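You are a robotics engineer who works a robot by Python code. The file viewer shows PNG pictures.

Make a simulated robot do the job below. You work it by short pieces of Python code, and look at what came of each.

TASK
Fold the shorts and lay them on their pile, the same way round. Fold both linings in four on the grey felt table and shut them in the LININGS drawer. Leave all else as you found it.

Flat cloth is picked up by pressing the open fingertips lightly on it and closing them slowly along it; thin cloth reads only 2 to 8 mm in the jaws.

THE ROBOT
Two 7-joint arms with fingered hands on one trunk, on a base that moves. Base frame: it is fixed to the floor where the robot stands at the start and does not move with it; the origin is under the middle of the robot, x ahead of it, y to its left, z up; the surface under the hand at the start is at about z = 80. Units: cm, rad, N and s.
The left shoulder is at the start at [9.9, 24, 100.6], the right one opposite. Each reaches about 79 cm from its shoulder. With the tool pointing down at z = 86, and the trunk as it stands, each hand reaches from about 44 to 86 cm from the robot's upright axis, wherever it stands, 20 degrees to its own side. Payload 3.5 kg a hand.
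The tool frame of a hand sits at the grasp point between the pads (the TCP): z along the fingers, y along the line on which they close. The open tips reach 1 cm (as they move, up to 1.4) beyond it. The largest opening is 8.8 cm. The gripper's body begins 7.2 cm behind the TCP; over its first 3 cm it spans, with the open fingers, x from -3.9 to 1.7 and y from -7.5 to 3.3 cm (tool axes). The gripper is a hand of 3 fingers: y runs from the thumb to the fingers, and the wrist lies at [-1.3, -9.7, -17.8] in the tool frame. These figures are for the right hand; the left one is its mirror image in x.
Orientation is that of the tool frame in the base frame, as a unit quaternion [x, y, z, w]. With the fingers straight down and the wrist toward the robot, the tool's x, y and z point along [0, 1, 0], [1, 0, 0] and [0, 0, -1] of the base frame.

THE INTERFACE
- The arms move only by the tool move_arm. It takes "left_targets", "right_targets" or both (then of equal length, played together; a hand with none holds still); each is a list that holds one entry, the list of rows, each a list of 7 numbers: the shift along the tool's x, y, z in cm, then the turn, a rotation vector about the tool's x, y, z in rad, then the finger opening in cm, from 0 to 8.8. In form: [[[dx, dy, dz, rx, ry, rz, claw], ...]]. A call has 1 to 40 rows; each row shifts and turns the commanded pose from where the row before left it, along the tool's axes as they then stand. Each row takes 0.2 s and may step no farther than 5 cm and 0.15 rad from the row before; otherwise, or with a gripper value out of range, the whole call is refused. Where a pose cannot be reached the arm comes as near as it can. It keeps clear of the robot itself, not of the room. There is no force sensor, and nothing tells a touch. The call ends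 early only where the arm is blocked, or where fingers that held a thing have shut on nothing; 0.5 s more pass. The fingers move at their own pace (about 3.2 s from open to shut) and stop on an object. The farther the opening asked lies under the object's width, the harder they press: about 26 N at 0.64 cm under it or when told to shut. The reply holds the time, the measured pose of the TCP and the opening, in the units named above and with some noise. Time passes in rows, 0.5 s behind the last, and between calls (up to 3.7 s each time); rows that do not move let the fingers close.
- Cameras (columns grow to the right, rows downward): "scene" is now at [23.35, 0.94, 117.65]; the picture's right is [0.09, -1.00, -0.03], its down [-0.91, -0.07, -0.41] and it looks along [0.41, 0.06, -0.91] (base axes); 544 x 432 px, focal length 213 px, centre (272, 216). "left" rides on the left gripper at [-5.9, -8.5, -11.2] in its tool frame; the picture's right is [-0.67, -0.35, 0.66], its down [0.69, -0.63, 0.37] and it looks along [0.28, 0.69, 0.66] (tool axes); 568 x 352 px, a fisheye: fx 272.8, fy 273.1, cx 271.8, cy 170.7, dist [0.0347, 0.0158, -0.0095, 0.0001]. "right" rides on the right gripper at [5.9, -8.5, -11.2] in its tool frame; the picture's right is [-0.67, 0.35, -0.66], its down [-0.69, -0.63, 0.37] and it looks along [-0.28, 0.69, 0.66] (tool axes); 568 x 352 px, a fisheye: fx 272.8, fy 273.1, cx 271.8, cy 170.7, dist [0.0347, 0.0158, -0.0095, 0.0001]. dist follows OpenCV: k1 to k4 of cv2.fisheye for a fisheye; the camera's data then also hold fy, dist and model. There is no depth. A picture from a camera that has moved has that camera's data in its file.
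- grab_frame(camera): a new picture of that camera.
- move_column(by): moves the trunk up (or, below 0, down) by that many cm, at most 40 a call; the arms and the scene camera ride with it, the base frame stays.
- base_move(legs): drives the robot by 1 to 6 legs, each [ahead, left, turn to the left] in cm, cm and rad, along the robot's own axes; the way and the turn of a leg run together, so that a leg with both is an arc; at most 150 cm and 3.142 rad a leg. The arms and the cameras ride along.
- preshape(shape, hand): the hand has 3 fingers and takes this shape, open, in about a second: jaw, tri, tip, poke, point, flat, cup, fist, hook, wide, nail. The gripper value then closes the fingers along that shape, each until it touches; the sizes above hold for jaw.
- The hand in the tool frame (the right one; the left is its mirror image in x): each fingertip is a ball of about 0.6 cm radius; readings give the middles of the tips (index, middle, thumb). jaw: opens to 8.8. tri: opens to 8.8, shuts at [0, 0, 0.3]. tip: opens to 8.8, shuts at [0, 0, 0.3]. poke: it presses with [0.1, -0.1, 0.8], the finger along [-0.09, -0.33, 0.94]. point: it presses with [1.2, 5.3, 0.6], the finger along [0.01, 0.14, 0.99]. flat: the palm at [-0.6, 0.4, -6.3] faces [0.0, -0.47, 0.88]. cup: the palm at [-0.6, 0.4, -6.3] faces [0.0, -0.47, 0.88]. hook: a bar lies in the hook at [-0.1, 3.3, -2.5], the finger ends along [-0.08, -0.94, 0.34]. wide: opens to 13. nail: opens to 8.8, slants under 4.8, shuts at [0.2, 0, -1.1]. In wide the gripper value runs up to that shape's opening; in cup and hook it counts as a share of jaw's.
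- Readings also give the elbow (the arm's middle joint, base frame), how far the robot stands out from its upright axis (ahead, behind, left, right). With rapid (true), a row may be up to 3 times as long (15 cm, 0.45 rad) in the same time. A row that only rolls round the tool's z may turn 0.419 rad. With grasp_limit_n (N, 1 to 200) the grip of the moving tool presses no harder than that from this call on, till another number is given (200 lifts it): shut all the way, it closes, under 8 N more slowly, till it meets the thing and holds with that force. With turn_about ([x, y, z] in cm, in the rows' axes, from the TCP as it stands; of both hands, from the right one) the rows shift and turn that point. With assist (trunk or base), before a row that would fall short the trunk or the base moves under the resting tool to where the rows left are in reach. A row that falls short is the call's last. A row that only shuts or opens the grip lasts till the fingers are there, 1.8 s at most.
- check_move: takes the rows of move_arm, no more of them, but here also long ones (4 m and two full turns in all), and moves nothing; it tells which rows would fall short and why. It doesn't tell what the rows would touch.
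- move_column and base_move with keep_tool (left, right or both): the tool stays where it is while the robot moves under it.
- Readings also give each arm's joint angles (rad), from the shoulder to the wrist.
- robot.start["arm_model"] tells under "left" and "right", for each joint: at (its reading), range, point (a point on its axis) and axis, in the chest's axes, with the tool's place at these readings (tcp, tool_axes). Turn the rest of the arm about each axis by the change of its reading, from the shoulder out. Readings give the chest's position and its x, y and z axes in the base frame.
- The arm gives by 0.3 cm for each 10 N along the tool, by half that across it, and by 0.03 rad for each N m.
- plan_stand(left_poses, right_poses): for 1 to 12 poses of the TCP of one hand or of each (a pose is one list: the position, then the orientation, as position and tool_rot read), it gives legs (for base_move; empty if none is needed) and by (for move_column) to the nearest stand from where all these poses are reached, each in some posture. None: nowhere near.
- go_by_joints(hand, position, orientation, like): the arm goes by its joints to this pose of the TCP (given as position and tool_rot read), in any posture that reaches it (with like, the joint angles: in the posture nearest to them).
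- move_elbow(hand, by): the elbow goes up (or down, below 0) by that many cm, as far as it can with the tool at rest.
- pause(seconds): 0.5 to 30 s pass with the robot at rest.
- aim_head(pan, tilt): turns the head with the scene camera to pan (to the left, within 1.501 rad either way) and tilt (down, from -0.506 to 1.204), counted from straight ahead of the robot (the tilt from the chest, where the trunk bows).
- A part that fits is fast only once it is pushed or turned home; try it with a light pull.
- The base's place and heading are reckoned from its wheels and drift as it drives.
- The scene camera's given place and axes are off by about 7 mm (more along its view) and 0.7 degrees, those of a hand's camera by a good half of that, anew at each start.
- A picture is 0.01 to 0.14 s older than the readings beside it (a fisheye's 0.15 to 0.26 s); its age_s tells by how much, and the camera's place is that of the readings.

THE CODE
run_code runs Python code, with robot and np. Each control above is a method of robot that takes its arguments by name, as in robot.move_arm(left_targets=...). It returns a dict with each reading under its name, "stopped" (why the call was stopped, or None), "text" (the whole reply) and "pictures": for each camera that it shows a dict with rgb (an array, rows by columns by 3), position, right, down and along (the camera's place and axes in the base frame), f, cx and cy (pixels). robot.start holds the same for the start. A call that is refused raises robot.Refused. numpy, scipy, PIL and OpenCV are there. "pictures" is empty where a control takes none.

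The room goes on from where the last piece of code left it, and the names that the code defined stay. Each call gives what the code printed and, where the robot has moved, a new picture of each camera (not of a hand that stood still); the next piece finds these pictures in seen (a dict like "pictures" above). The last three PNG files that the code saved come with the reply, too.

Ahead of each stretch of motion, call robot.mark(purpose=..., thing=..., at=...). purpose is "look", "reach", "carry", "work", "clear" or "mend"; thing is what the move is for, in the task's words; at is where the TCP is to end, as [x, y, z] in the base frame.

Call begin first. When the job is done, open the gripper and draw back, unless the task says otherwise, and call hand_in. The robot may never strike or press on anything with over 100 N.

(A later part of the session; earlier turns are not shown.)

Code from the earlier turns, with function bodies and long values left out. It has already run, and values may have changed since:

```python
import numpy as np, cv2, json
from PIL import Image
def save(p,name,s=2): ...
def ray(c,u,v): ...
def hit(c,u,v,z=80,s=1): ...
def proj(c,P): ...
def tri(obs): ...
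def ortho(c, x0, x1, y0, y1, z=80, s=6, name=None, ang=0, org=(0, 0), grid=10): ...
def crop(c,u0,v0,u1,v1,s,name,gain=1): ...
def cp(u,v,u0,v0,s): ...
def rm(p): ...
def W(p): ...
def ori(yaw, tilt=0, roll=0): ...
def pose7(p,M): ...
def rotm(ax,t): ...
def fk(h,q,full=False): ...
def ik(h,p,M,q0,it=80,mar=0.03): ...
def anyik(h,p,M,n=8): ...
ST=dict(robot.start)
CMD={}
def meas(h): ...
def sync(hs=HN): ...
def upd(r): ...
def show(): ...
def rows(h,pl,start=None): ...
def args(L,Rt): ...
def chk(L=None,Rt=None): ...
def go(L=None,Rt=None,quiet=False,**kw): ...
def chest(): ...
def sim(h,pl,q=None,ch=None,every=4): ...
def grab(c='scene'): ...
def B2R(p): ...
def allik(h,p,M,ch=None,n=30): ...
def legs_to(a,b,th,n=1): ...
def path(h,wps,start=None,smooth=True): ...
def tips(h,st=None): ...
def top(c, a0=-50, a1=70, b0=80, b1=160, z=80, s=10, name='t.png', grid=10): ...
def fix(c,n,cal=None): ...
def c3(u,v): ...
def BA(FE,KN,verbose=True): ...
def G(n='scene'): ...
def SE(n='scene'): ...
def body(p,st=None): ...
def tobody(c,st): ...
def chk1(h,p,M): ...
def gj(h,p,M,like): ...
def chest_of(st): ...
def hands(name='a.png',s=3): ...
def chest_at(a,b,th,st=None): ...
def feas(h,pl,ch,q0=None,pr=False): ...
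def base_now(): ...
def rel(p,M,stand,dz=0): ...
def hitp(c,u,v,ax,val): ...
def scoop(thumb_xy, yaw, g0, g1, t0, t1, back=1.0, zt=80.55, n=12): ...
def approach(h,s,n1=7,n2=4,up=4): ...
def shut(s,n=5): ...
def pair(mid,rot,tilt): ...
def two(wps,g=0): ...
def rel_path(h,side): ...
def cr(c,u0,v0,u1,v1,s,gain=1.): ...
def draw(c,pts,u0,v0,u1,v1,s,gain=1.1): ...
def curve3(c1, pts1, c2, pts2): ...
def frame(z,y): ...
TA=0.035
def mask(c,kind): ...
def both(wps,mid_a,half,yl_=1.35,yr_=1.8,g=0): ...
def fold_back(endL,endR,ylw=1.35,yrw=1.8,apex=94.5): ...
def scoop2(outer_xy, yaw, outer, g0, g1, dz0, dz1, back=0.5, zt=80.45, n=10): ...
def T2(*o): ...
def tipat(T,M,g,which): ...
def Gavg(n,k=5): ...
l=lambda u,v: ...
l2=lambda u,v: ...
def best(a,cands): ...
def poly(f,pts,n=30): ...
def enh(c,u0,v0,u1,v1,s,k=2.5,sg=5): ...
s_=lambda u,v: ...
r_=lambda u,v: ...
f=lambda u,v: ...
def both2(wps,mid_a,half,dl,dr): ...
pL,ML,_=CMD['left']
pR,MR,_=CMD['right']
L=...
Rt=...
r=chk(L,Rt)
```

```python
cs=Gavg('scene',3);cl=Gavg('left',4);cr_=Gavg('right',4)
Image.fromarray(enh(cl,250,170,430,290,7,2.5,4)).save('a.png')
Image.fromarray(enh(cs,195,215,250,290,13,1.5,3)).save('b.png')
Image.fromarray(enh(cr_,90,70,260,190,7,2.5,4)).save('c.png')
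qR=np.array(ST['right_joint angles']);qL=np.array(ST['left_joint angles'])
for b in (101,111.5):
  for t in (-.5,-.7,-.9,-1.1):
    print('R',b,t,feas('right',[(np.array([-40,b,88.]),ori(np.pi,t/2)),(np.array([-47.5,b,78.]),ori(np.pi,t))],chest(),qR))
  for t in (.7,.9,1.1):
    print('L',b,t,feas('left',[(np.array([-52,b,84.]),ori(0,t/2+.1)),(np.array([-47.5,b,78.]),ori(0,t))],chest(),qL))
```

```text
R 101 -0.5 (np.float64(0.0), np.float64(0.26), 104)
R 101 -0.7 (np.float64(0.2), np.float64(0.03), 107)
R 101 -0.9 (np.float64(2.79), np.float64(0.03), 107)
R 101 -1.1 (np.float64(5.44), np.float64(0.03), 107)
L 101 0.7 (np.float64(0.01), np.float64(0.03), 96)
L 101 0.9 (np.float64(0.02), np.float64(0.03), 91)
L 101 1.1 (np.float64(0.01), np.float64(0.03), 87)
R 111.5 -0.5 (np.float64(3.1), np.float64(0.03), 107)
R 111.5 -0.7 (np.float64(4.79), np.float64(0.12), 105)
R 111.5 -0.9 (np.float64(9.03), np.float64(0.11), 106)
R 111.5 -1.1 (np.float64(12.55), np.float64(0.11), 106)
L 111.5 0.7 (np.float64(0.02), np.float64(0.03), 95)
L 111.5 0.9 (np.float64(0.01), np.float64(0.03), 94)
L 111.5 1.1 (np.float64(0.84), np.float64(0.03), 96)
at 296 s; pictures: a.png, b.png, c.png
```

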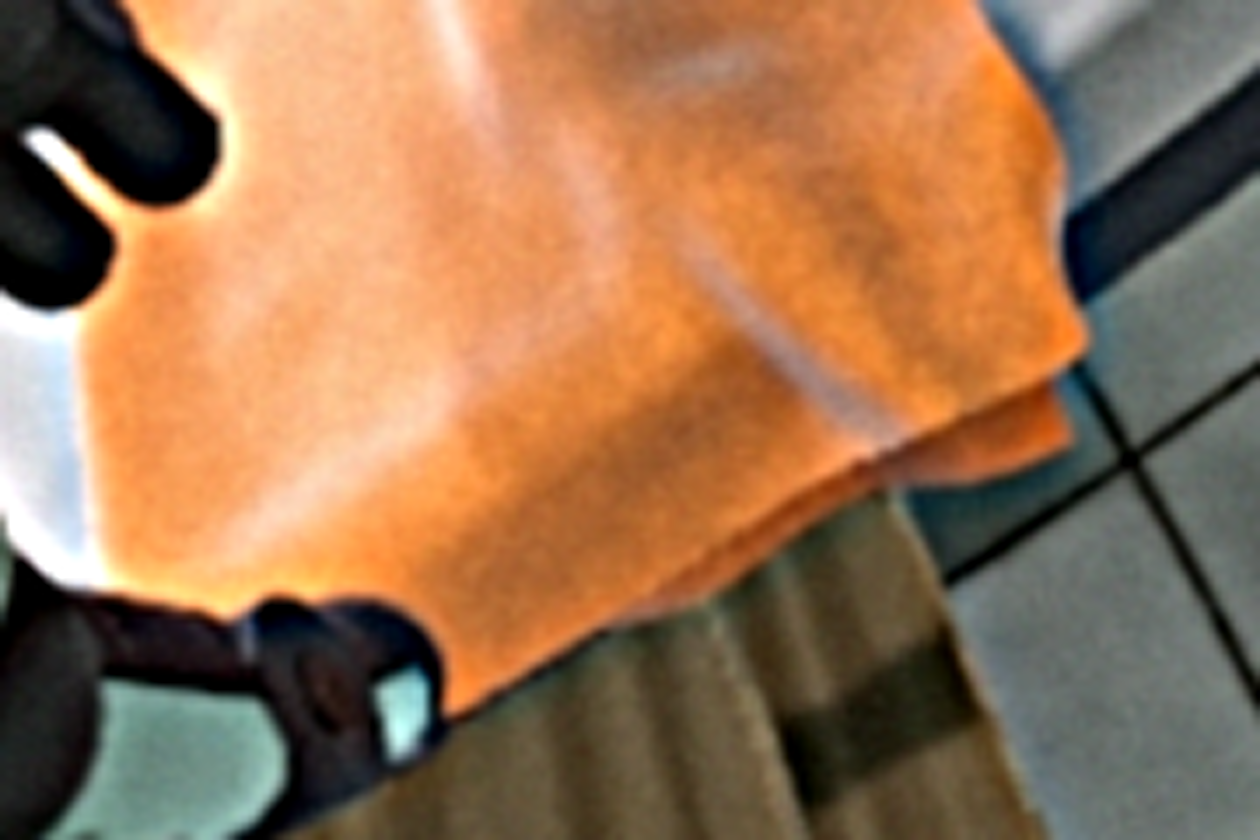

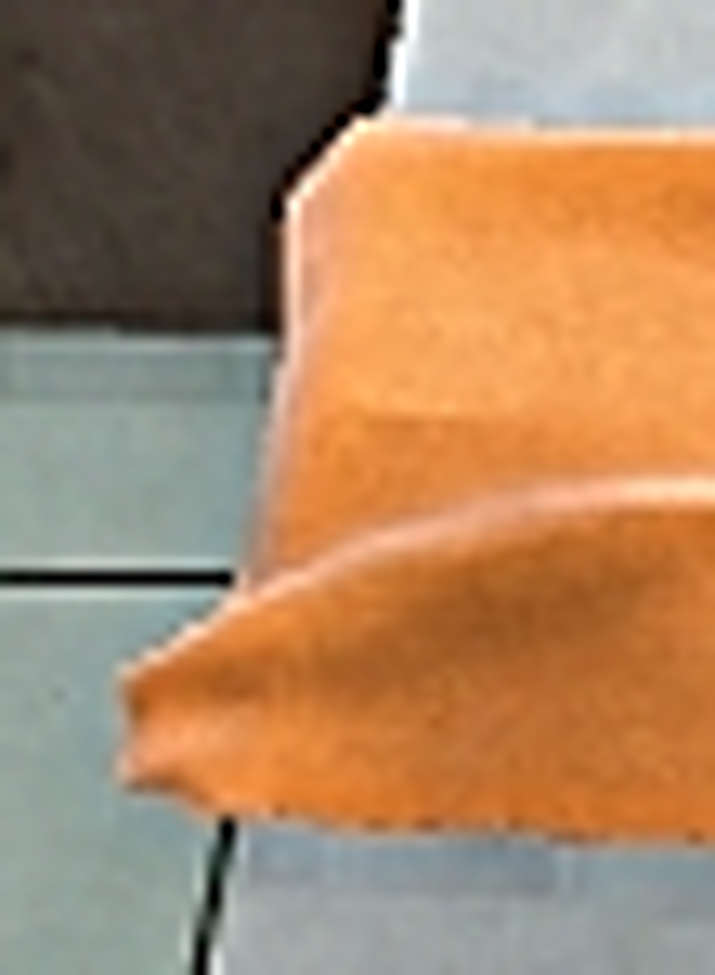

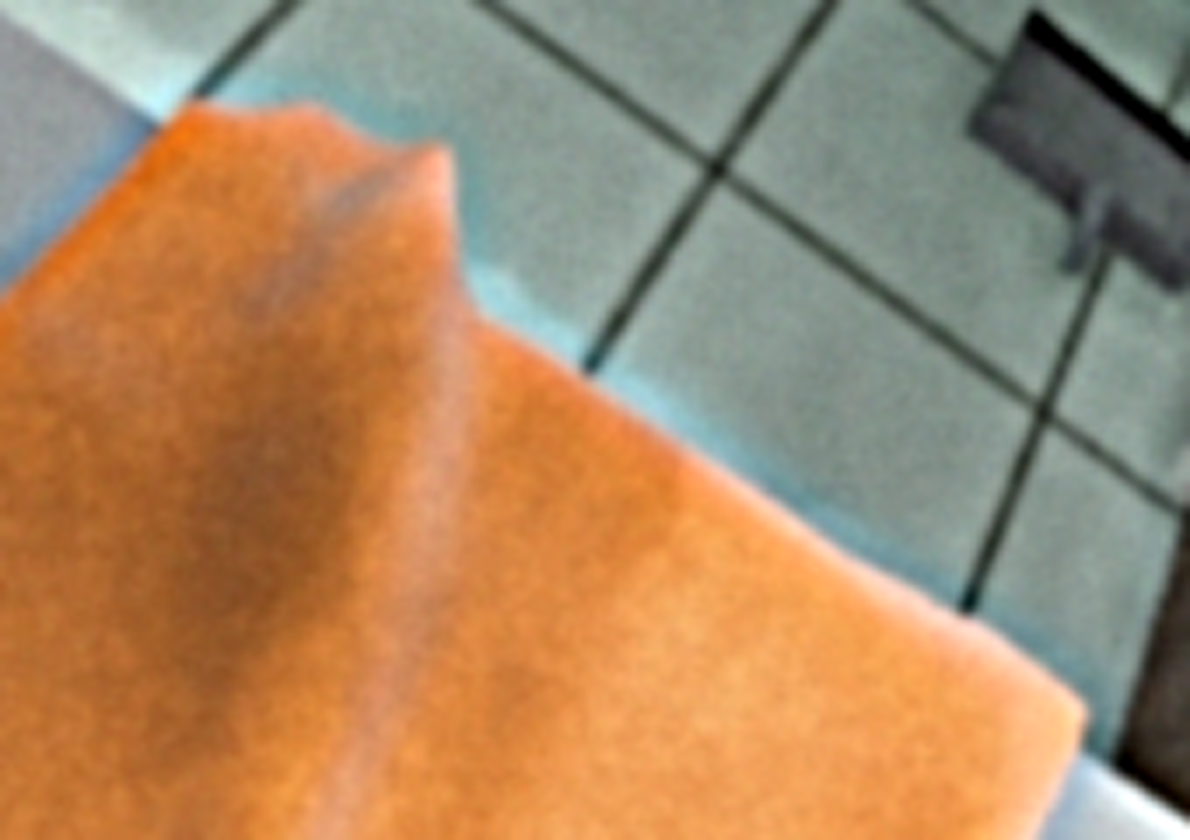

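```python
l=lambda u,v:(cl,*cp(u,v,250,170,7)); s_=lambda u,v:(cs,*cp(u,v,195,215,13)); r_=lambda u,v:(cr_,*cp(u,v,90,70,7))
print('top corner');T2(l(1088,345),s_(120,778),r_(312,103))
print('ridge tip');T2(l(890,445),s_(120,685),r_(445,147))
print('far roll');T2(l(105,570),s_(362,120),r_(1088,705))
for nm,q in dict(botcorner=(1072,437),b1=(950,485),b2=(700,600),t1=(610,630),t2=(450,715)).items():
    print(nm,[hitp(*l(*q),0,a) for a in (-49,-48,-47,-46.3)])
print('far droop',[hitp(*s_(288,205),2,z) for z in (80,79,78,77)])
print('edge scene',[hitp(*s_(u,v),2,80.05) for u,v in [(228,830),(203,960),(392,100),(402,5)]])
print('edge right',[hitp(*r_(u,v),2,80.05) for u,v in [(150,122),(5,25),(1090,762),(1185,822)]])
print('edge left',[hitp(*l(u,v),2,80.05) for u,v in [(1070,62),(1150,5)]], hitp(cl,*f(955,235),2,80.05),hitp(cl,*f(268,690),2,80.05))
print(rm(cl['position']))
```

```text
top corner
[-49.   98.6  78.6] [array([ 0.7, -1.6]), array([0.3, 0.9]), array([3.3, 0.3])]
ridge tip
[-49.3 100.9  79.3] [array([ 5.8, -2.7]), array([ 0.7, -1. ]), array([2.8, 0.3])]
far roll
[-45.7 113.6  82.1] [array([-3.4,  3.6]), array([2.2, 0.2]), array([-2.6, -4.7])]
botcorner [array([-49. ,  99.8,  76.8]), array([-48. , 100.1,  75.2]), array([-47. , 100.4,  73.6]), array([-46.3, 100.7,  72.5])]
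b1 [array([-49. , 101.5,  77.5]), array([-48. , 101.9,  75.9]), array([-47. , 102.3,  74.4]), array([-46.3, 102.7,  73.3])]
b2 [array([-49. , 105.2,  78.4]), array([-48. , 105.9,  76.9]), array([-47. , 106.6,  75.4]), array([-46.3, 107.1,  74.3])]
t1 [array([-49. , 106.4,  78.9]), array([-48. , 107.2,  77.4]), array([-47. , 108. ,  75.9]), array([-46.3, 108.5,  74.9])]
t2 [array([-49. , 109.2,  79.1]), array([-48. , 110.2,  77.6]), array([-47. , 111.1,  76.1]), array([-46.3, 111.8,  75.1])]
far droop [array([-48.3, 112.6,  80. ]), array([-48.6, 113.2,  79. ]), array([-49. , 113.9,  78. ]), array([-49.4, 114.6,  77. ])]
edge scene [array([-46.1,  97.3,  80. ]), array([-46. ,  94.7,  80. ]), array([-46.4, 115.7,  80. ]), array([-46.7, 118.7,  80. ])]
edge right [array([-45.2,  97. ,  80. ]), array([-45. ,  94.2,  80. ]), array([-46. , 115.5,  80. ]), array([-46.1, 117.6,  80. ])]
edge left [array([-46.3,  96.9,  80. ]), array([-46.3,  95.6,  80. ])] [-46.1  88.   80. ] [-47.2 156.5  80. ]
[-63.1  95.4  99.7]
at 296 s; pictures: none, as the robot has not moved
```

```python
def sand(tipxyz,M,g,which): return tipat(tipxyz,M,g,which)
for a0,b0,th in [(-37,61.1,1.617),(-39,61.1,1.617),(-39,62,1.617),(-41,62,1.617),(-39,61.5,1.7)]:
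    ch=chest_at(a0,b0,th)
    RS=[(np.array([a0-13,105,90.]),ori(np.pi,-.3)),(sand([-50.9,101.3,75.6],ori(np.pi,-.85),7.5,'f'),ori(np.pi,-.85)),(sand([-47.6,101.3,75.4],ori(np.pi,-1.0),7,'f'),ori(np.pi,-1.0)),(np.array([-47.3,101.3,82]),ori(np.pi,-1.0))]
    RE=[(np.array([-33,100,93.]),ori(np.pi,-.2)),(np.array([-18,99.6,83]),ori(np.pi,.4))]
    LS=[(np.array([-58,108,86.]),ori(0,.6)),(sand([-51,111.5,76],ori(0,.95),7,'thumb'),ori(0,.95)),(np.array([-47.3,111.5,82]),ori(0,.95))]
    LE=[(np.array([-33,111,93.]),ori(0,.3)),(np.array([-17.3,111.3,83]),ori(0,-.1))]
    print(a0,b0,th,feas('right',RS,ch,qR),feas('right',RE,ch,qR),feas('left',LS,ch,qL),feas('left',LE,ch,qL))
ch=chest_at(-39,61.5,1.617);feas('left',LS,ch,qL,True);feas('right',RS,ch,qR,True)
```

```text
-37 61.1 1.617 (np.float64(0.01), np.float64(0.22), 106) (np.float64(0.0), np.float64(0.42), 101) (np.float64(0.02), np.float64(0.03), 92) (np.float64(0.01), np.float64(0.22), 108)
-39 61.1 1.617 (np.float64(0.01), np.float64(0.32), 106) (np.float64(0.0), np.float64(0.39), 102) (np.float64(0.01), np.float64(0.03), 92) (np.float64(0.56), np.float64(0.07), 108)
-39 62 1.617 (np.float64(0.01), np.float64(0.33), 106) (np.float64(0.01), np.float64(0.36), 102) (np.float64(0.01), np.float64(0.03), 92) (np.float64(0.07), np.float64(0.06), 108)
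-41 62 1.617 (np.float64(0.02), np.float64(0.41), 106) (np.float64(0.01), np.float64(0.32), 103) (np.float64(0.01), np.float64(0.03), 92) (np.float64(1.01), np.float64(0.04), 108)
-39 61.5 1.7 (np.float64(0.01), np.float64(0.45), 106) (np.float64(0.01), np.float64(0.29), 104) (np.float64(0.01), np.float64(0.03), 93) (np.float64(1.66), np.float64(0.03), 108)
left [-58. 108.  86.] [ 0.77  1.02 -0.79  1.46  2.83 -1.28 -1.25] 0.01 [-86.  83. 101.]
left [-48.80391113 111.5         79.50075973] [ 0.74  0.45 -0.5   0.87  2.83 -1.65 -1.36] 0.0 [-73.  86.  92.]
left [-47.3 111.5  82. ] [ 0.73  0.47 -0.5   1.01  2.79 -1.55 -1.32] 0.0 [-73.  86.  92.]
right [-52. 105.  90.] [ 1.51  0.27 -1.17  1.39  1.84 -1.53  0.3 ] 0.01 [-20.  99. 109.]
right [-48.20039384 101.3         79.05184756] [ 1.53 -0.03 -1.51  1.04  1.95 -1.81  0.44] 0.0 [-28.  96. 106.]
right [-45.58162073 101.3         79.00614339] [ 1.55 -0.05 -1.57  1.    2.04 -1.94  0.5 ] 0.01 [-29.  96. 106.]
right [-47.3 101.3  82. ] [ 1.61 -0.08 -1.54  0.97  2.12 -2.    0.52] 0.01 [-30.  96. 108.]
at 296 s; pictures: none, as the robot has not moved
```

```python
robot.mark(purpose='reach',thing='orange lining',at=list(W([-47.3,106,81])))
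r=upd(robot.base_move(legs=legs_to(-37.5,61.0,1.617)));sync();print(r['stopped']);show()
cs=Gavg('scene',3);cl=Gavg('left',3);cr_=Gavg('right',3)
ims=[top(c,-56,-36,90,120,80.05,24,None,2) for c in (cs,cl,cr_)]
Image.fromarray(np.hstack(ims)).save('t2.png');save(cl,'l.png',2)
```

```text
None
t 297.4 stopped None base [-37.4  60.8] 1.612 out [54.0, 26.0, 59.0, 38.0] trunk [-21.6, 23.8] chest [-37.6  63.  113.9]
left [-61.7  102.9   90.93] cmd [-61.7  102.9   90.93] z [ 0.25  0.03 -0.97] y [0.96 0.15 0.25] gap 3.93 q [0.918, 1.48, -0.984, 1.936, 2.59, -0.935, -0.983] elb [-89.6  77.9 113.4]
right [-42.58 110.96  93.  ] cmd [-42.58 110.96  93.  ] z [ 0.  0. -1.] y [-0.98  0.19  0.  ] gap 3.97 q [1.304, 0.604, -0.958, 1.628, 1.752, -1.325, 0.209] elb [ -7.   97.9 106.3]
at 297 s; pictures: scene, right, left, t2.png, l.png
```

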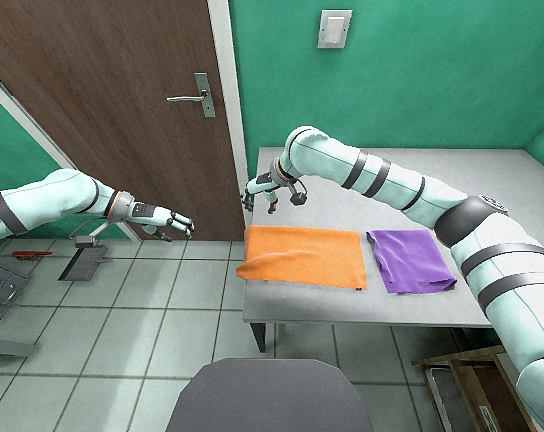

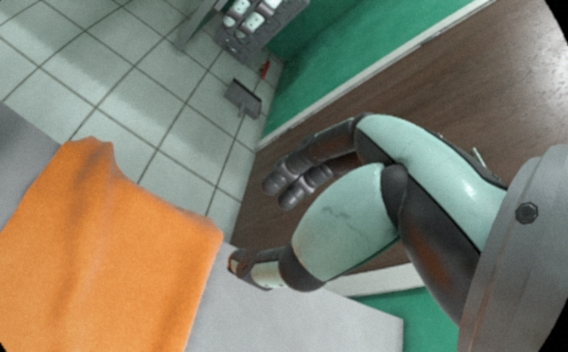

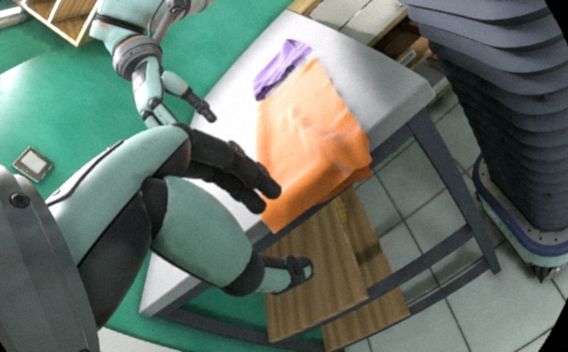

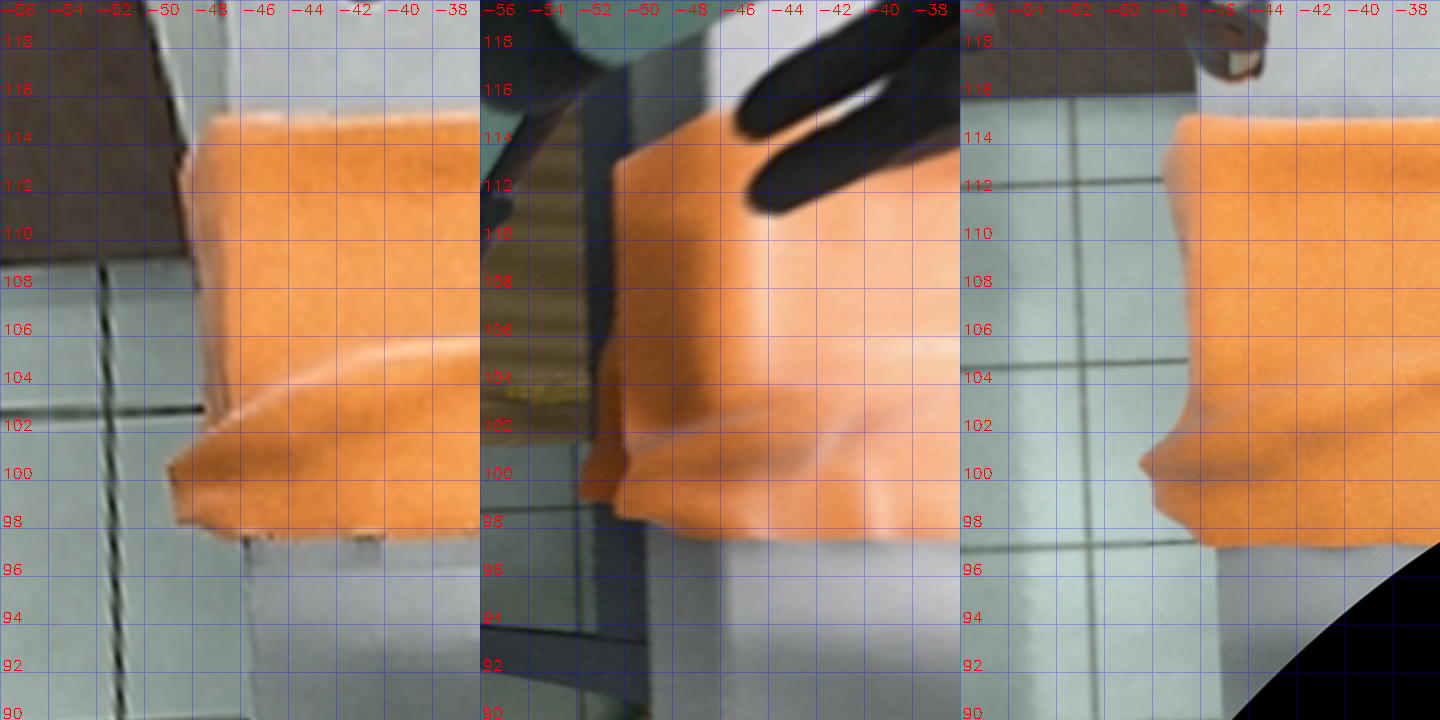

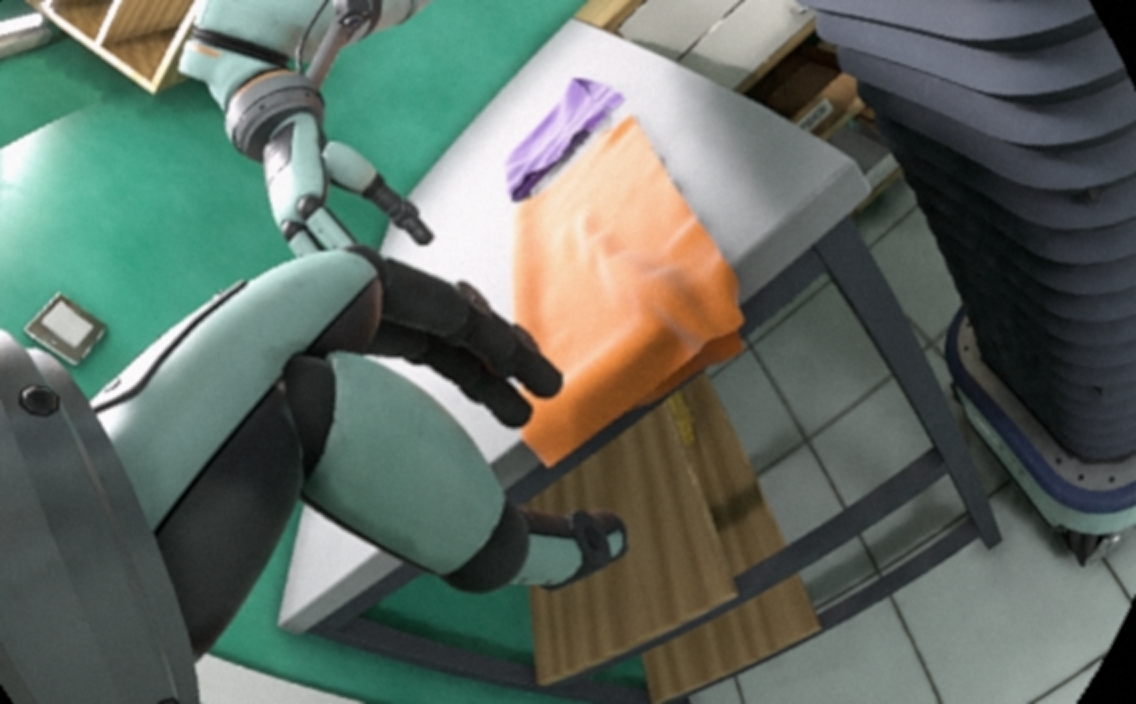

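```python
MLs=ori(TA,1.0);MRs=ori(np.pi+TA,-1.03);gL=7.0;gR=8.2;bL=111.6;bR=101.7
Mm=ori(np.pi+TA,-.85)
L=path('left',[(8,tipat([-55,109.5,79.0],ori(TA,.8),6.5,'thumb'),ori(TA,.8),6.5),(4,tipat([-51,bL,76.0],MLs,gL,'thumb'),MLs,gL),(4,tipat([-47.3,bL,75.9],MLs,gL,'thumb'),MLs,gL)])
Rt=path('right',[(8,tipat([-51.5,bR+.3,82.5],ori(np.pi+TA,-.65),7.6,'f'),ori(np.pi+TA,-.65),7.6),(4,tipat([-50.7,bR,75.3],Mm,8.4,'f'),Mm,8.4),(4,tipat([-46.85,bR,74.8],MRs,gR,'f'),MRs,gR)])
def tipsof(p,M,g):
    h=(g+1.25)/2;return np.round(p+h*M[:,1]+.25*M[:,2],1),np.round(p-h*M[:,1]+.25*M[:,2],1)
for i in range(5,16): print(i,'L f,th',*tipsof(*L[i]),' R f,th',*tipsof(*Rt[i]))
r=chk(L,Rt);sim('left',L);sim('right',Rt)
```

```text
5 L f,th [-51.9 108.2  86. ] [-57.5 107.8  81.6]  R f,th [-50.8 103.5  85.8] [-43.8 103.3  89.5]
6 L f,th [-50.6 109.   85.1] [-56.2 108.7  80.2]  R f,th [-51.3 102.5  84.1] [-44.3 102.5  88.7]
7 L f,th [-49.6 109.7  84.6] [-55.  109.5  79. ]  R f,th [-51.5 102.   82.5] [-44.5 102.2  87.9]
8 L f,th [-48.8 110.4  84. ] [-54.  110.2  78.1]  R f,th [-51.4 101.9  80.6] [-44.5 102.1  86.4]
9 L f,th [-48.  111.   83.4] [-53.  110.9  77.1]  R f,th [-51.2 101.8  78.3] [-44.5 102.   84.6]
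10 L f,th [-47.3 111.6  83. ] [-52.  111.4  76.4]  R f,th [-51.  101.7  76.3] [-44.4 102.   83.1]
11 L f,th [-46.5 111.8  82.9] [-51.  111.6  76. ]  R f,th [-50.7 101.7  75.3] [-44.3 101.9  82.5]
12 L f,th [-45.5 111.8  82.9] [-50.  111.6  76. ]  R f,th [-50.  101.7  75.1] [-44.  101.9  82.6]
13 L f,th [-44.3 111.8  82.9] [-48.8 111.6  75.9]  R f,th [-48.8 101.7  75. ] [-43.2 101.9  82.7]
14 L f,th [-43.4 111.8  82.8] [-47.8 111.6  75.9]  R f,th [-47.6 101.7  74.9] [-42.4 101.9  82.8]
15 L f,th [-42.8 111.8  82.8] [-47.3 111.6  75.9]  R f,th [-46.8 101.7  74.8] [-42.  101.9  82.9]
left_targets 16 maxstep 2.16 0.07
right_targets 16 maxstep 2.07 0.086
every row is in reach
left fingertips at the last pose, as now bent (base frame): [[1.6, 119.4, 81.6], [2.2, 120.7, 81.5], [-0.9, 120.9, 77.3]]
right fingertips at the last pose, as now bent (base frame): [[-4.1, 111.0, 76.7], [-3.6, 112.4, 76.6], [-1.5, 110.5, 81.1]]
left 3 [-57.5 106.   86.6] [ 0.79  1.18 -0.91  1.64  2.81 -1.04 -1.29] err 0.01 elb [-87.  81. 105.]
left 7 [-52.5 109.6  82. ] [ 0.69  0.73 -0.63  1.2   2.83 -1.41 -1.33] err 0.0 elb [-79.  83.  95.]
left 11 [-49.  111.7  79.6] [ 0.73  0.41 -0.38  0.8   2.83 -1.74 -1.34] err 0.01 elb [-71.  86.  92.]
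left 15 [-45.3 111.7  79.5] [ 0.73  0.36 -0.4   0.83  2.77 -1.65 -1.37] err 0.01 elb [-69.  86.  91.]
right 3 [-45.8 106.   90.2] [ 1.48  0.41 -1.17  1.52  1.83 -1.56  0.38] err 0.0 elb [-14.  99. 109.]
right 7 [-48.1 102.1  85.4] [ 1.58  0.13 -1.36  1.27  1.95 -1.75  0.43] err 0.01 elb [-23.  98. 109.]
right 11 [-47.7 101.8  79.1] [ 1.53 -0.08 -1.48  0.95  1.93 -1.82  0.37] err 0.01 elb [-28.  95. 106.]
right 15 [-44.6 101.8  79. ] [ 1.54 -0.11 -1.56  0.89  2.03 -1.98  0.43] err 0.0 elb [-29.  95. 106.]
at 297 s; pictures: scene
```

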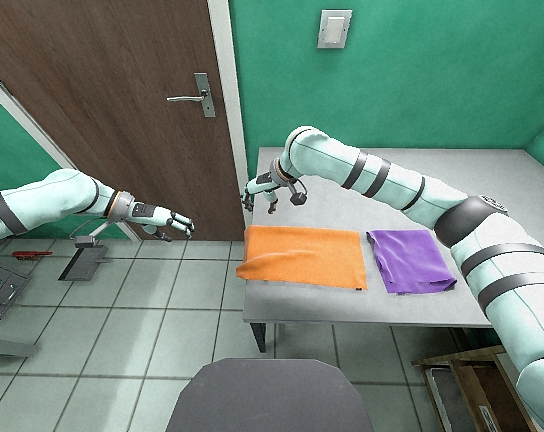

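```python
L=path('left',[(4,[-59.5,108.5,86.5],ori(.1,.53),5.3),(4,tipat([-55,111,79.0],ori(TA,.8),6.5,'thumb'),ori(TA,.8),6.5),(4,tipat([-51,bL,76.0],MLs,gL,'thumb'),MLs,gL),(4,tipat([-47.3,bL,75.9],MLs,gL,'thumb'),MLs,gL)])
Rt=path('right',[(4,[-44.3,104,90],ori(3.07,-.33),5.8),(4,tipat([-51.5,bR+.1,82.5],ori(np.pi+TA,-.65),7.6,'f'),ori(np.pi+TA,-.65),7.6),(4,tipat([-50.7,bR,75.3],Mm,8.4,'f'),Mm,8.4),(4,tipat([-46.85,bR,74.8],MRs,gR,'f'),MRs,gR)])
r=chk(L,Rt)
if 'every row' in r['text']:
    go(L,Rt)
    cs=G('scene');cl=G('left');cr_=G('right');Image.fromarray(cr(cs,170,190,330,320,7,1.)).save('a.png');save(cl,'l.png',2);save(cr_,'r.png',2)
    print([rm(t) for t in tips('left')],[rm(t) for t in tips('right')])
```

```text
left_targets 16 maxstep 2.47 0.071
right_targets 16 maxstep 2.3 0.088
every row is in reach
left fingertips at the last pose, as now bent (base frame): [[1.6, 119.4, 81.6], [2.2, 120.7, 81.6], [-0.9, 120.9, 77.3]]
right fingertips at the last pose, as now bent (base frame): [[-4.1, 110.9, 76.7], [-3.6, 112.4, 76.6], [-1.5, 110.5, 81.1]]
t 301.7 stopped None base [-37.4  60.8] 1.61 out [57.0, 26.0, 36.0, 32.0] trunk [-21.6, 23.8] chest [-37.5  63.  113.9]
left [-45.25 111.61  79.61] cmd [-45.28 111.67  79.51] z [ 0.84  0.03 -0.54] y [0.54 0.02 0.84] gap 6.9 q [0.681, 0.272, -0.176, 0.89, 2.567, -1.737, -1.248] elb [-67.3  84.3  89.7]
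right [-44.67 101.77  78.98] cmd [-44.63 101.78  78.98] z [ 0.86  0.02 -0.52] y [-0.52 -0.02 -0.86] gap 7.92 q [1.548, -0.098, -1.562, 0.915, 2.042, -1.979, 0.452] elb [-28.8  94.7 106.2]
[array([-42.8, 111.2,  82.9]), array([-42.9, 112.7,  82.7]), array([-47.4, 111.5,  76. ])] [array([-46.9, 101.1,  74.7]), array([-46.8, 102.6,  74.7]), array([-42.1, 101.9,  82.9])]
at 302 s; pictures: scene, right, left, a.png, l.png, r.png
```

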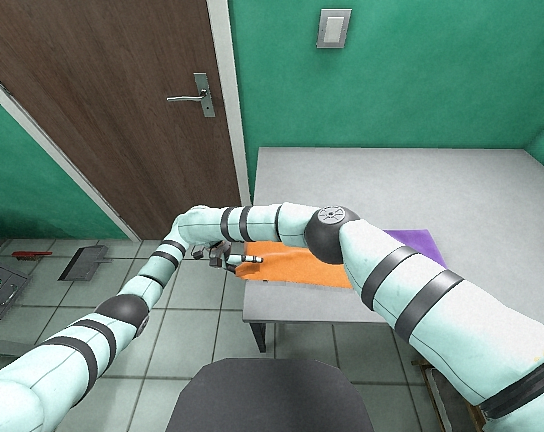

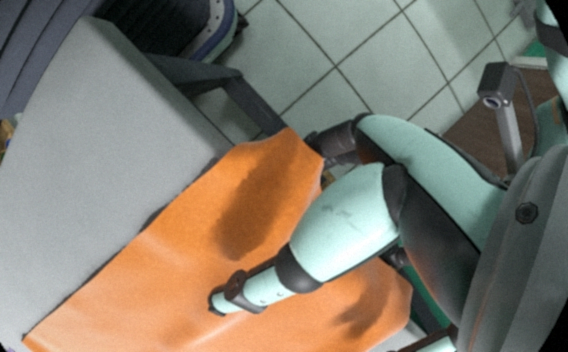

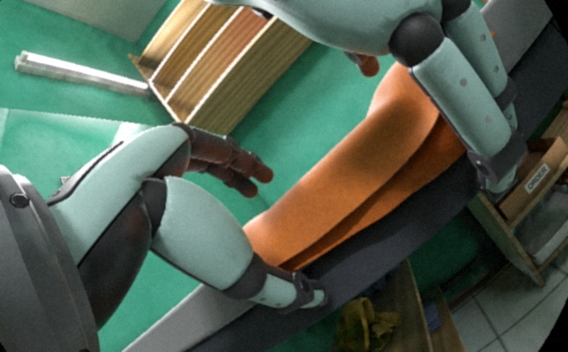

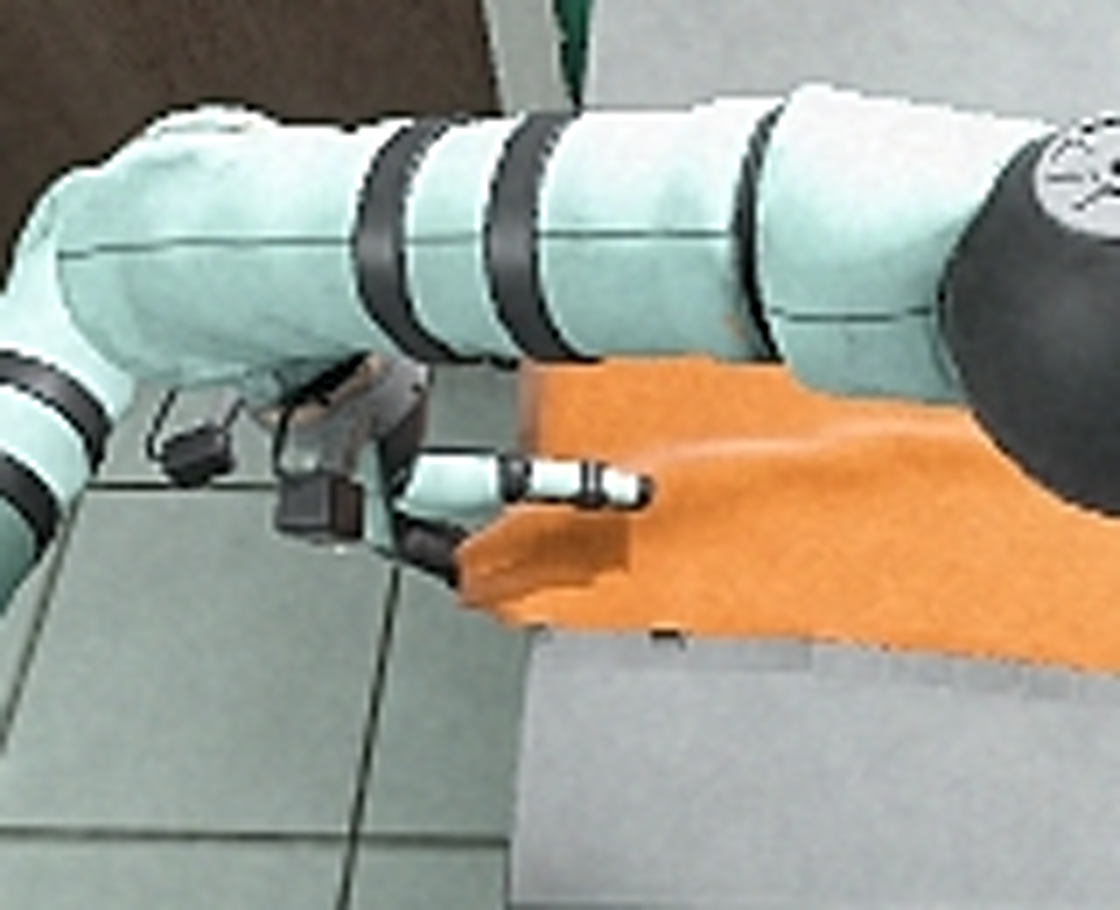

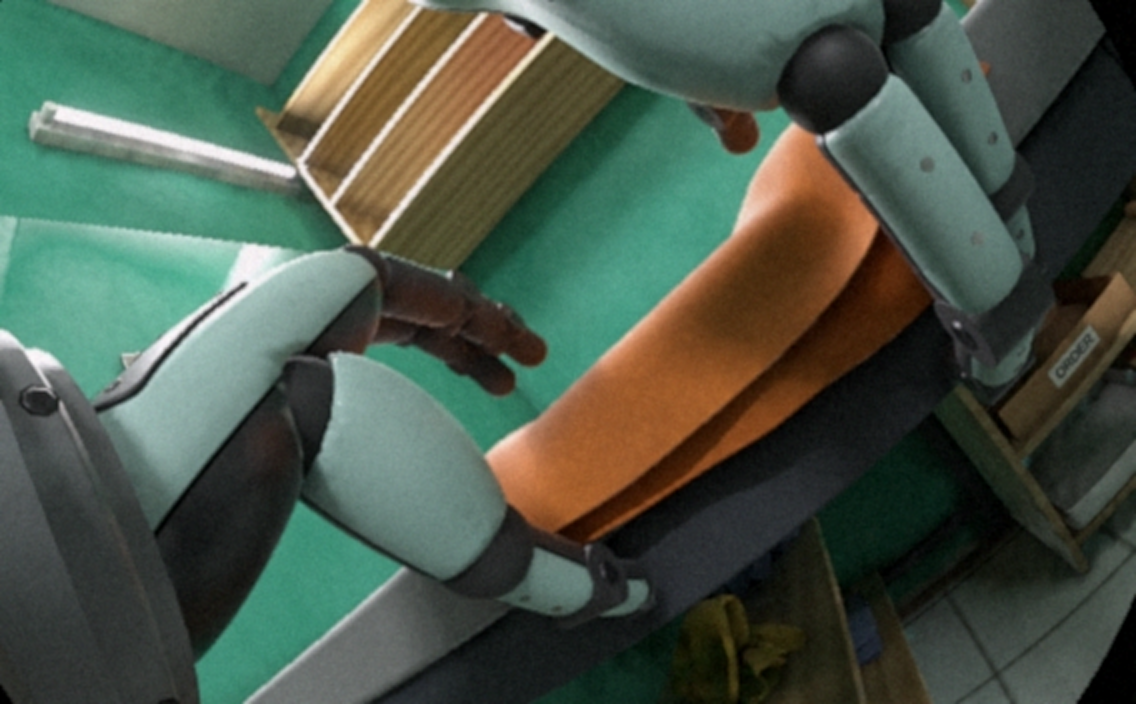

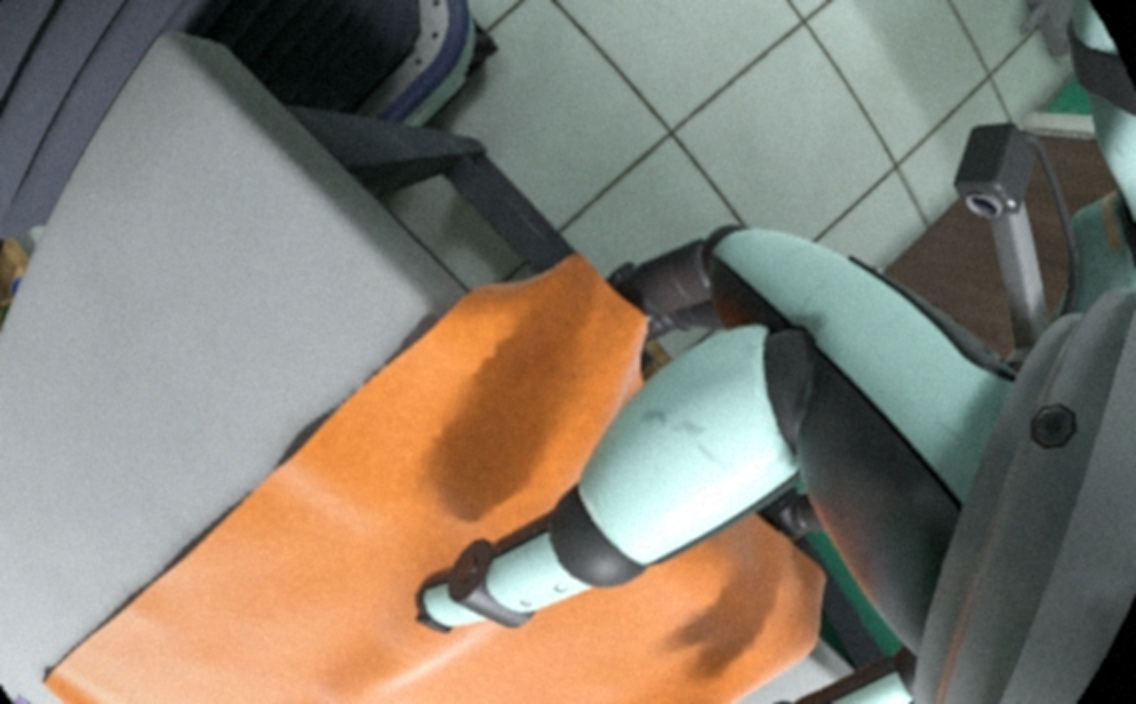

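```python
print(rm(cl['position']))
for nm,q in dict(b1=(610,540),b2=(700,478),b3=(780,425),b4=(860,365),b5=(930,305),t1=(560,528),t2=(700,428),t3=(800,335),t4=(878,230)).items():
    print(nm,[hitp(cl,*f(*q),0,a) for a in (-49,-48,-47)])
print('tabletop',[hitp(cl,*f(*q),0,-46.4) for q in [(250,700),(400,568),(380,700),(505,612)]],[hitp(cl,*f(*q),0,-45.7) for q in [(1015,145),(1105,35),(975,15)]])
```

```text
[-59.  105.   78.5]
b1 [array([-49. , 110.2,  77.1]), array([-48. , 110.8,  77. ]), array([-47. , 111.3,  76.8])]
b2 [array([-49., 108.,  77.]), array([-48. , 108.3,  76.8]), array([-47. , 108.5,  76.7])]
b3 [array([-49. , 106.2,  76.8]), array([-48. , 106.3,  76.6]), array([-47. , 106.4,  76.4])]
b4 [array([-49. , 104.4,  76.6]), array([-48. , 104.3,  76.4]), array([-47. , 104.3,  76.2])]
b5 [array([-49. , 102.7,  76.5]), array([-48. , 102.5,  76.3]), array([-47. , 102.3,  76.1])]
t1 [array([-49. , 110.9,  78. ]), array([-48. , 111.5,  77.9]), array([-47. , 112.1,  77.8])]
t2 [array([-49. , 107.3,  77.7]), array([-48. , 107.6,  77.6]), array([-47. , 107.8,  77.5])]
t3 [array([-49. , 104.8,  77.7]), array([-48. , 104.8,  77.7]), array([-47. , 104.8,  77.6])]
t4 [array([-49. , 102.5,  78.1]), array([-48. , 102.3,  78. ]), array([-47., 102.,  78.])]
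tabletop [array([-46.4, 132.9,  79.7]), array([-46.4, 118. ,  79.9]), array([-46.4, 123.5,  76.6]), array([-46.4, 115.8,  76.9])] [array([-45.7,  97.5,  76.9]), array([-45.7,  92.8,  76.8]), array([-45.7,  95.5,  79.7])]
at 302 s; pictures: none, as the robot has not moved
```

```python
def sandpath(h,M,b,which,wps,zup=83.0):
    st=abs(M[2,1]);out=[]
    for n,a,z,g in wps:
        if g is None: g=max(0,(zup-z)/st-1.25)
        out.append((n,tipat([a,b,z],M,max(g,.4),which),M,g))
    return path(h,out)
L=sandpath('left',MLs,bL,'thumb',[(2,-46.85,76.1,6.85),(3,-47.7,77.0,None),(3,-48.35,78.2,None),(3,-48.3,79.4,None)])
Rt=sandpath('right',MRs,bR,'f',[(2,-46.55,75.5,None),(3,-47.2,76.75,None),(3,-47.85,78.0,None),(3,-47.8,79.3,None)])
r=chk(L,Rt);print([round(x[2],2) for x in L],[round(x[2],2) for x in Rt])
if 'every row' in r['text']:
    go(L,Rt)
    cs=G('scene');cl=G('left');cr_=G('right');save(cl,'l.png',2);save(cr_,'r.png',2)
    print([rm(t) for t in tips('left')],[rm(t) for t in tips('right')])
```

```text
left_targets 11 maxstep 0.49 0.0
right_targets 11 maxstep 0.47 0.0
every row is in reach
left fingertips at the last pose, as now bent (base frame): [[0.4, 119.8, 84.6], [0.9, 121.2, 84.6], [-3.7, 121.9, 77.8]]
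right fingertips at the last pose, as now bent (base frame): [[-7.3, 112.0, 77.1], [-6.7, 113.4, 77.0], [-2.6, 111.0, 85.2]]
[np.float64(6.92), np.float64(6.85), np.float64(6.53), np.float64(6.2), np.float64(5.88), np.float64(5.41), np.float64(4.93), np.float64(4.45), np.float64(3.98), np.float64(3.5), np.float64(3.03)] [np.float64(7.85), np.float64(7.5), np.float64(7.01), np.float64(6.53), np.float64(6.04), np.float64(5.55), np.float64(5.07), np.float64(4.58), np.float64(4.08), np.float64(3.57), np.float64(3.07)]
t 304.3 stopped None base [-37.4  60.8] 1.61 out [58.0, 26.0, 37.0, 32.0] trunk [-21.6, 23.8] chest [-37.5  63.  113.9]
left [-47.37 111.59  81.41] cmd [-47.36 111.63  81.34] z [ 0.84  0.03 -0.54] y [0.54 0.02 0.84] gap 2.98 q [0.661, 0.323, -0.164, 0.969, 2.597, -1.751, -1.18] elb [-68.9  83.9  89.8]
right [-46.98 101.69  81.18] cmd [-46.9  101.73  81.28] z [ 0.86  0.02 -0.52] y [-0.52 -0.02 -0.86] gap 2.91 q [1.599, -0.171, -1.527, 0.812, 2.093, -2.03, 0.442] elb [-31.   93.7 107.3]
[array([-46. , 111.1,  83. ]), array([-46. , 112.6,  83. ]), array([-48.3, 111.5,  79.4])] [array([-47.7, 101.2,  79.3]), array([-47.8, 102.6,  79.2]), array([-45.9, 101.7,  82.7])]
at 304 s; pictures: scene, right, left, l.png, r.png
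```

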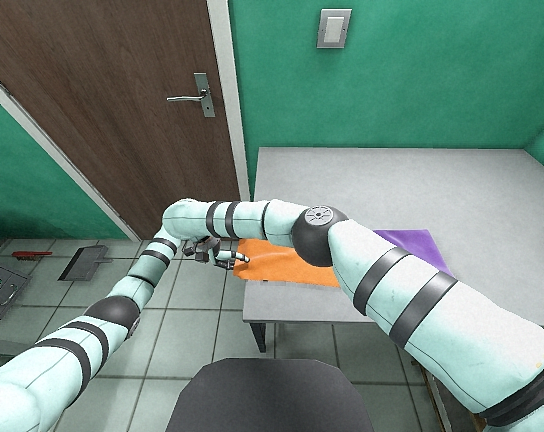

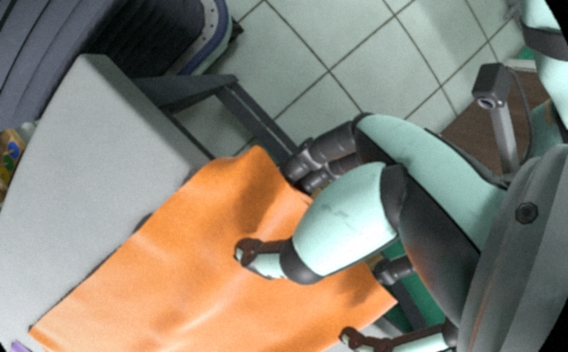

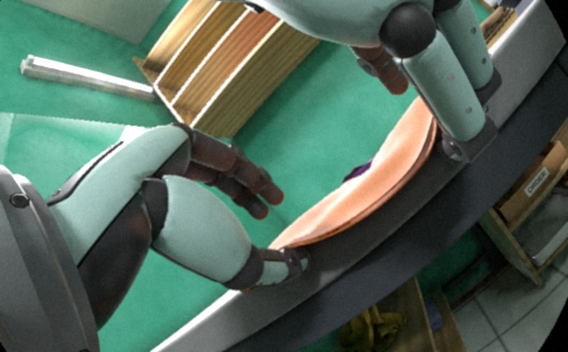

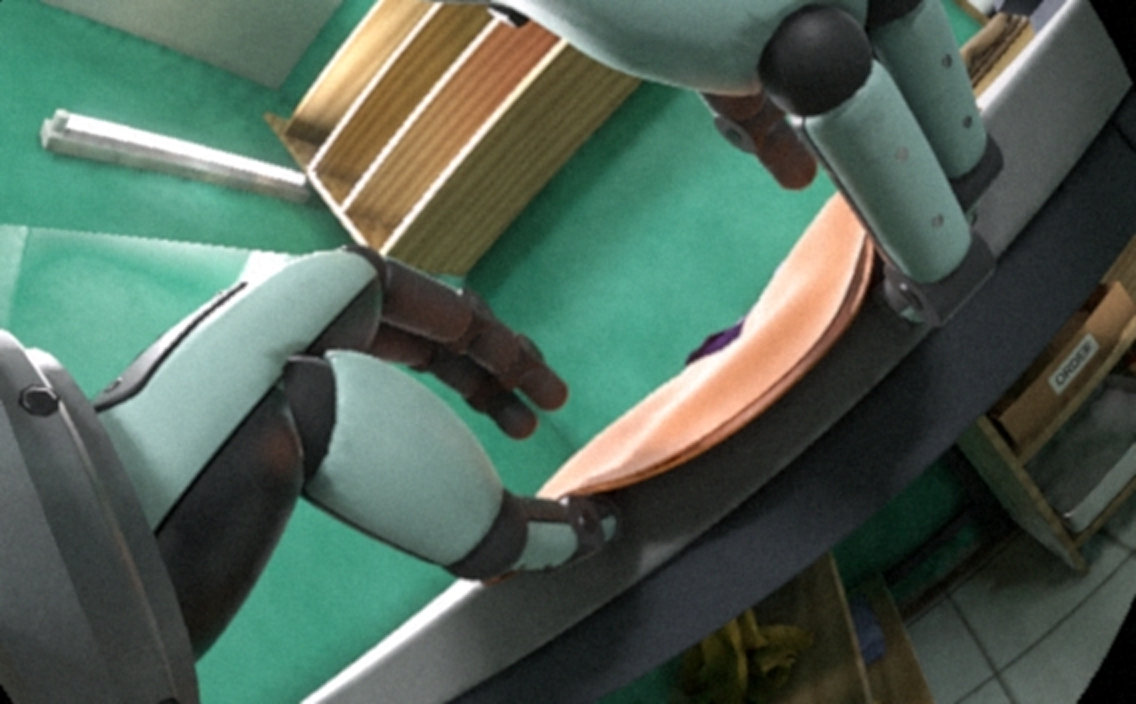

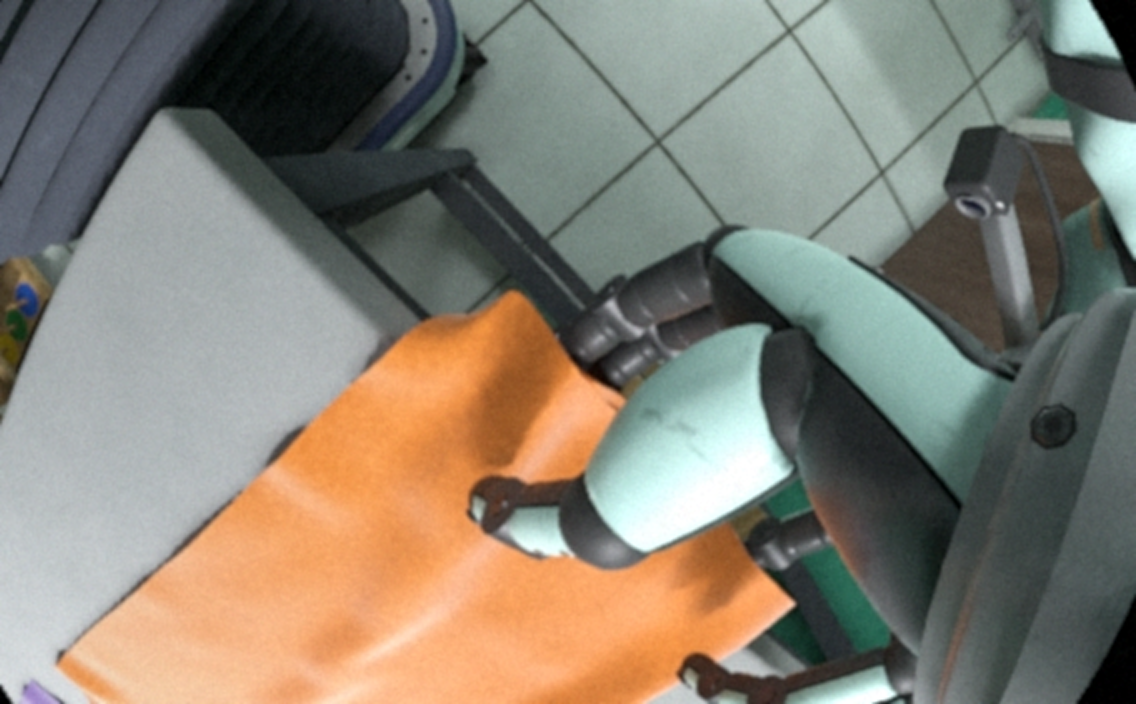

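```python
L=sandpath('left',MLs,bL,'thumb',[(3,-47.6,80.3,1.6),(3,-47.45,81.1,0.1),(3,-47.45,81.2,0)])
Rt=sandpath('right',MRs,bR,'f',[(3,-47.05,80.3,1.6),(3,-46.9,81.1,0.1),(3,-46.9,81.2,0)])
L2=path('left',[(4,[-43.5,bL,87.3],ori(TA,.72),0),(5,[-33,111.5,92.3],ori(0,.33),0),(4,[-23.5,111.3,89.5],ori(-.03,0.02),0),(4,[-17.5,111.2,83.3],ori(-.05,-.15),0)],start=L[-1])
R2=path('right',[(4,[-43.3,bR-.3,87.2],ori(np.pi+TA,-.72),0),(5,[-33.3,100.8,92.0],ori(np.pi,-.3),0),(4,[-24.3,100.2,89.2],ori(np.pi-.03,0.05),0),(4,[-18.6,99.9,83.3],ori(np.pi-.05,.3),0)],start=Rt[-1])
r=chk(L+L2,Rt+R2)
if 'every row' in r['text']:
    robot.mark(purpose='work',thing='orange lining',at=list(W([-18,105.5,83.3])))
    go(L+L2,Rt+R2)
    cs=G('scene');cl=G('left');cr_=G('right');save(cl,'l.png',2);save(cr_,'r.png',2);top(cs,-50,10,85,125,80.5,18,'t.png',5)
```

```text
left_targets 26 maxstep 2.71 0.078
right_targets 26 maxstep 2.58 0.088
left hand would fall short: row 26 (row 26: the arm is stretched; short by 0.9 cm and 0.035 rad; the last pose is in reach with the trunk moved by -10.0 cm; with assist the robot looks for a place from which the rows are in reach)
left fingertips at the last pose, as now bent (base frame): [[27.4, 108.2, 82.7], [28.0, 109.5, 82.7], [23.8, 110.4, 83.5]]
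right fingertips at the last pose, as now bent (base frame): [[18.3, 99.9, 83.5], [18.9, 101.2, 83.5], [22.1, 98.6, 82.3]]
at 304 s; pictures: scene
```

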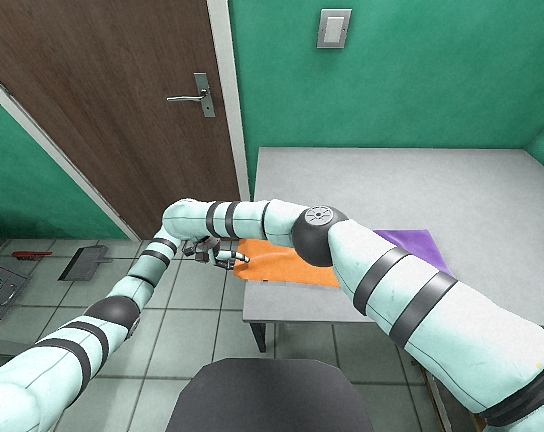

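```python
L2=path('left',[(4,[-43.5,bL,87.3],ori(TA,.72),0),(5,[-33,111.5,92.3],ori(0.05,.36),0),(4,[-23.5,111.3,89.5],ori(.1,0.14),0),(4,[-17.5,111.2,83.3],ori(.15,.05),0)],start=L[-1])
L3=path('left',[(6,[-15.6,111.4,83.8],ori(.2,.1),3)],start=L2[-1]);R3=path('right',[(6,[-16.7,99.8,83.8],ori(np.pi-.05,.1),3)],start=R2[-1])
r=chk(L+L2+L3,Rt+R2+R3)
if 'every row' in r['text']:
    robot.mark(purpose='work',thing='orange lining',at=list(W([-18,105.5,83.3])))
    go(L+L2,Rt+R2)
    cs=G('scene');cl=G('left');cr_=G('right');save(cl,'l.png',2);save(cr_,'r.png',2);top(cs,-50,10,85,125,80.5,18,'t.png',5)
```

```text
left_targets 32 maxstep 2.71 0.072
right_targets 32 maxstep 2.58 0.088
every row is in reach
left fingertips at the last pose, as now bent (base frame): [[29.6, 108.1, 83.8], [29.8, 109.5, 83.8], [25.5, 109.4, 83.4]]
right fingertips at the last pose, as now bent (base frame): [[20.0, 99.1, 83.5], [20.6, 100.4, 83.5], [24.0, 97.8, 83.2]]
t 310.5 stopped None base [-37.4  60.8] 1.61 out [54.0, 26.0, 31.0, 58.0] trunk [-21.6, 23.8] chest [-37.1  63.  113.9]
left [-17.14 110.82  83.39] cmd [-17.5 111.2  83.3] z [ 0.05  0.   -1.  ] y [0.99 0.15 0.05] gap 0.0 q [1.328, -0.072, -0.935, 0.866, 1.531, -1.124, -0.195] elb [-51.2  93.4 102.1]
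right [-18.43 100.07  83.35] cmd [-18.6  99.9  83.3] z [-0.3   0.02 -0.95] y [-0.95  0.05  0.3 ] gap 0.0 q [0.365, 1.189, -0.503, 1.99, 2.22, -1.045, -0.853] elb [ 12.8  77.2 101.7]
at 311 s; pictures: scene, right, left, l.png, r.png, t.png
```

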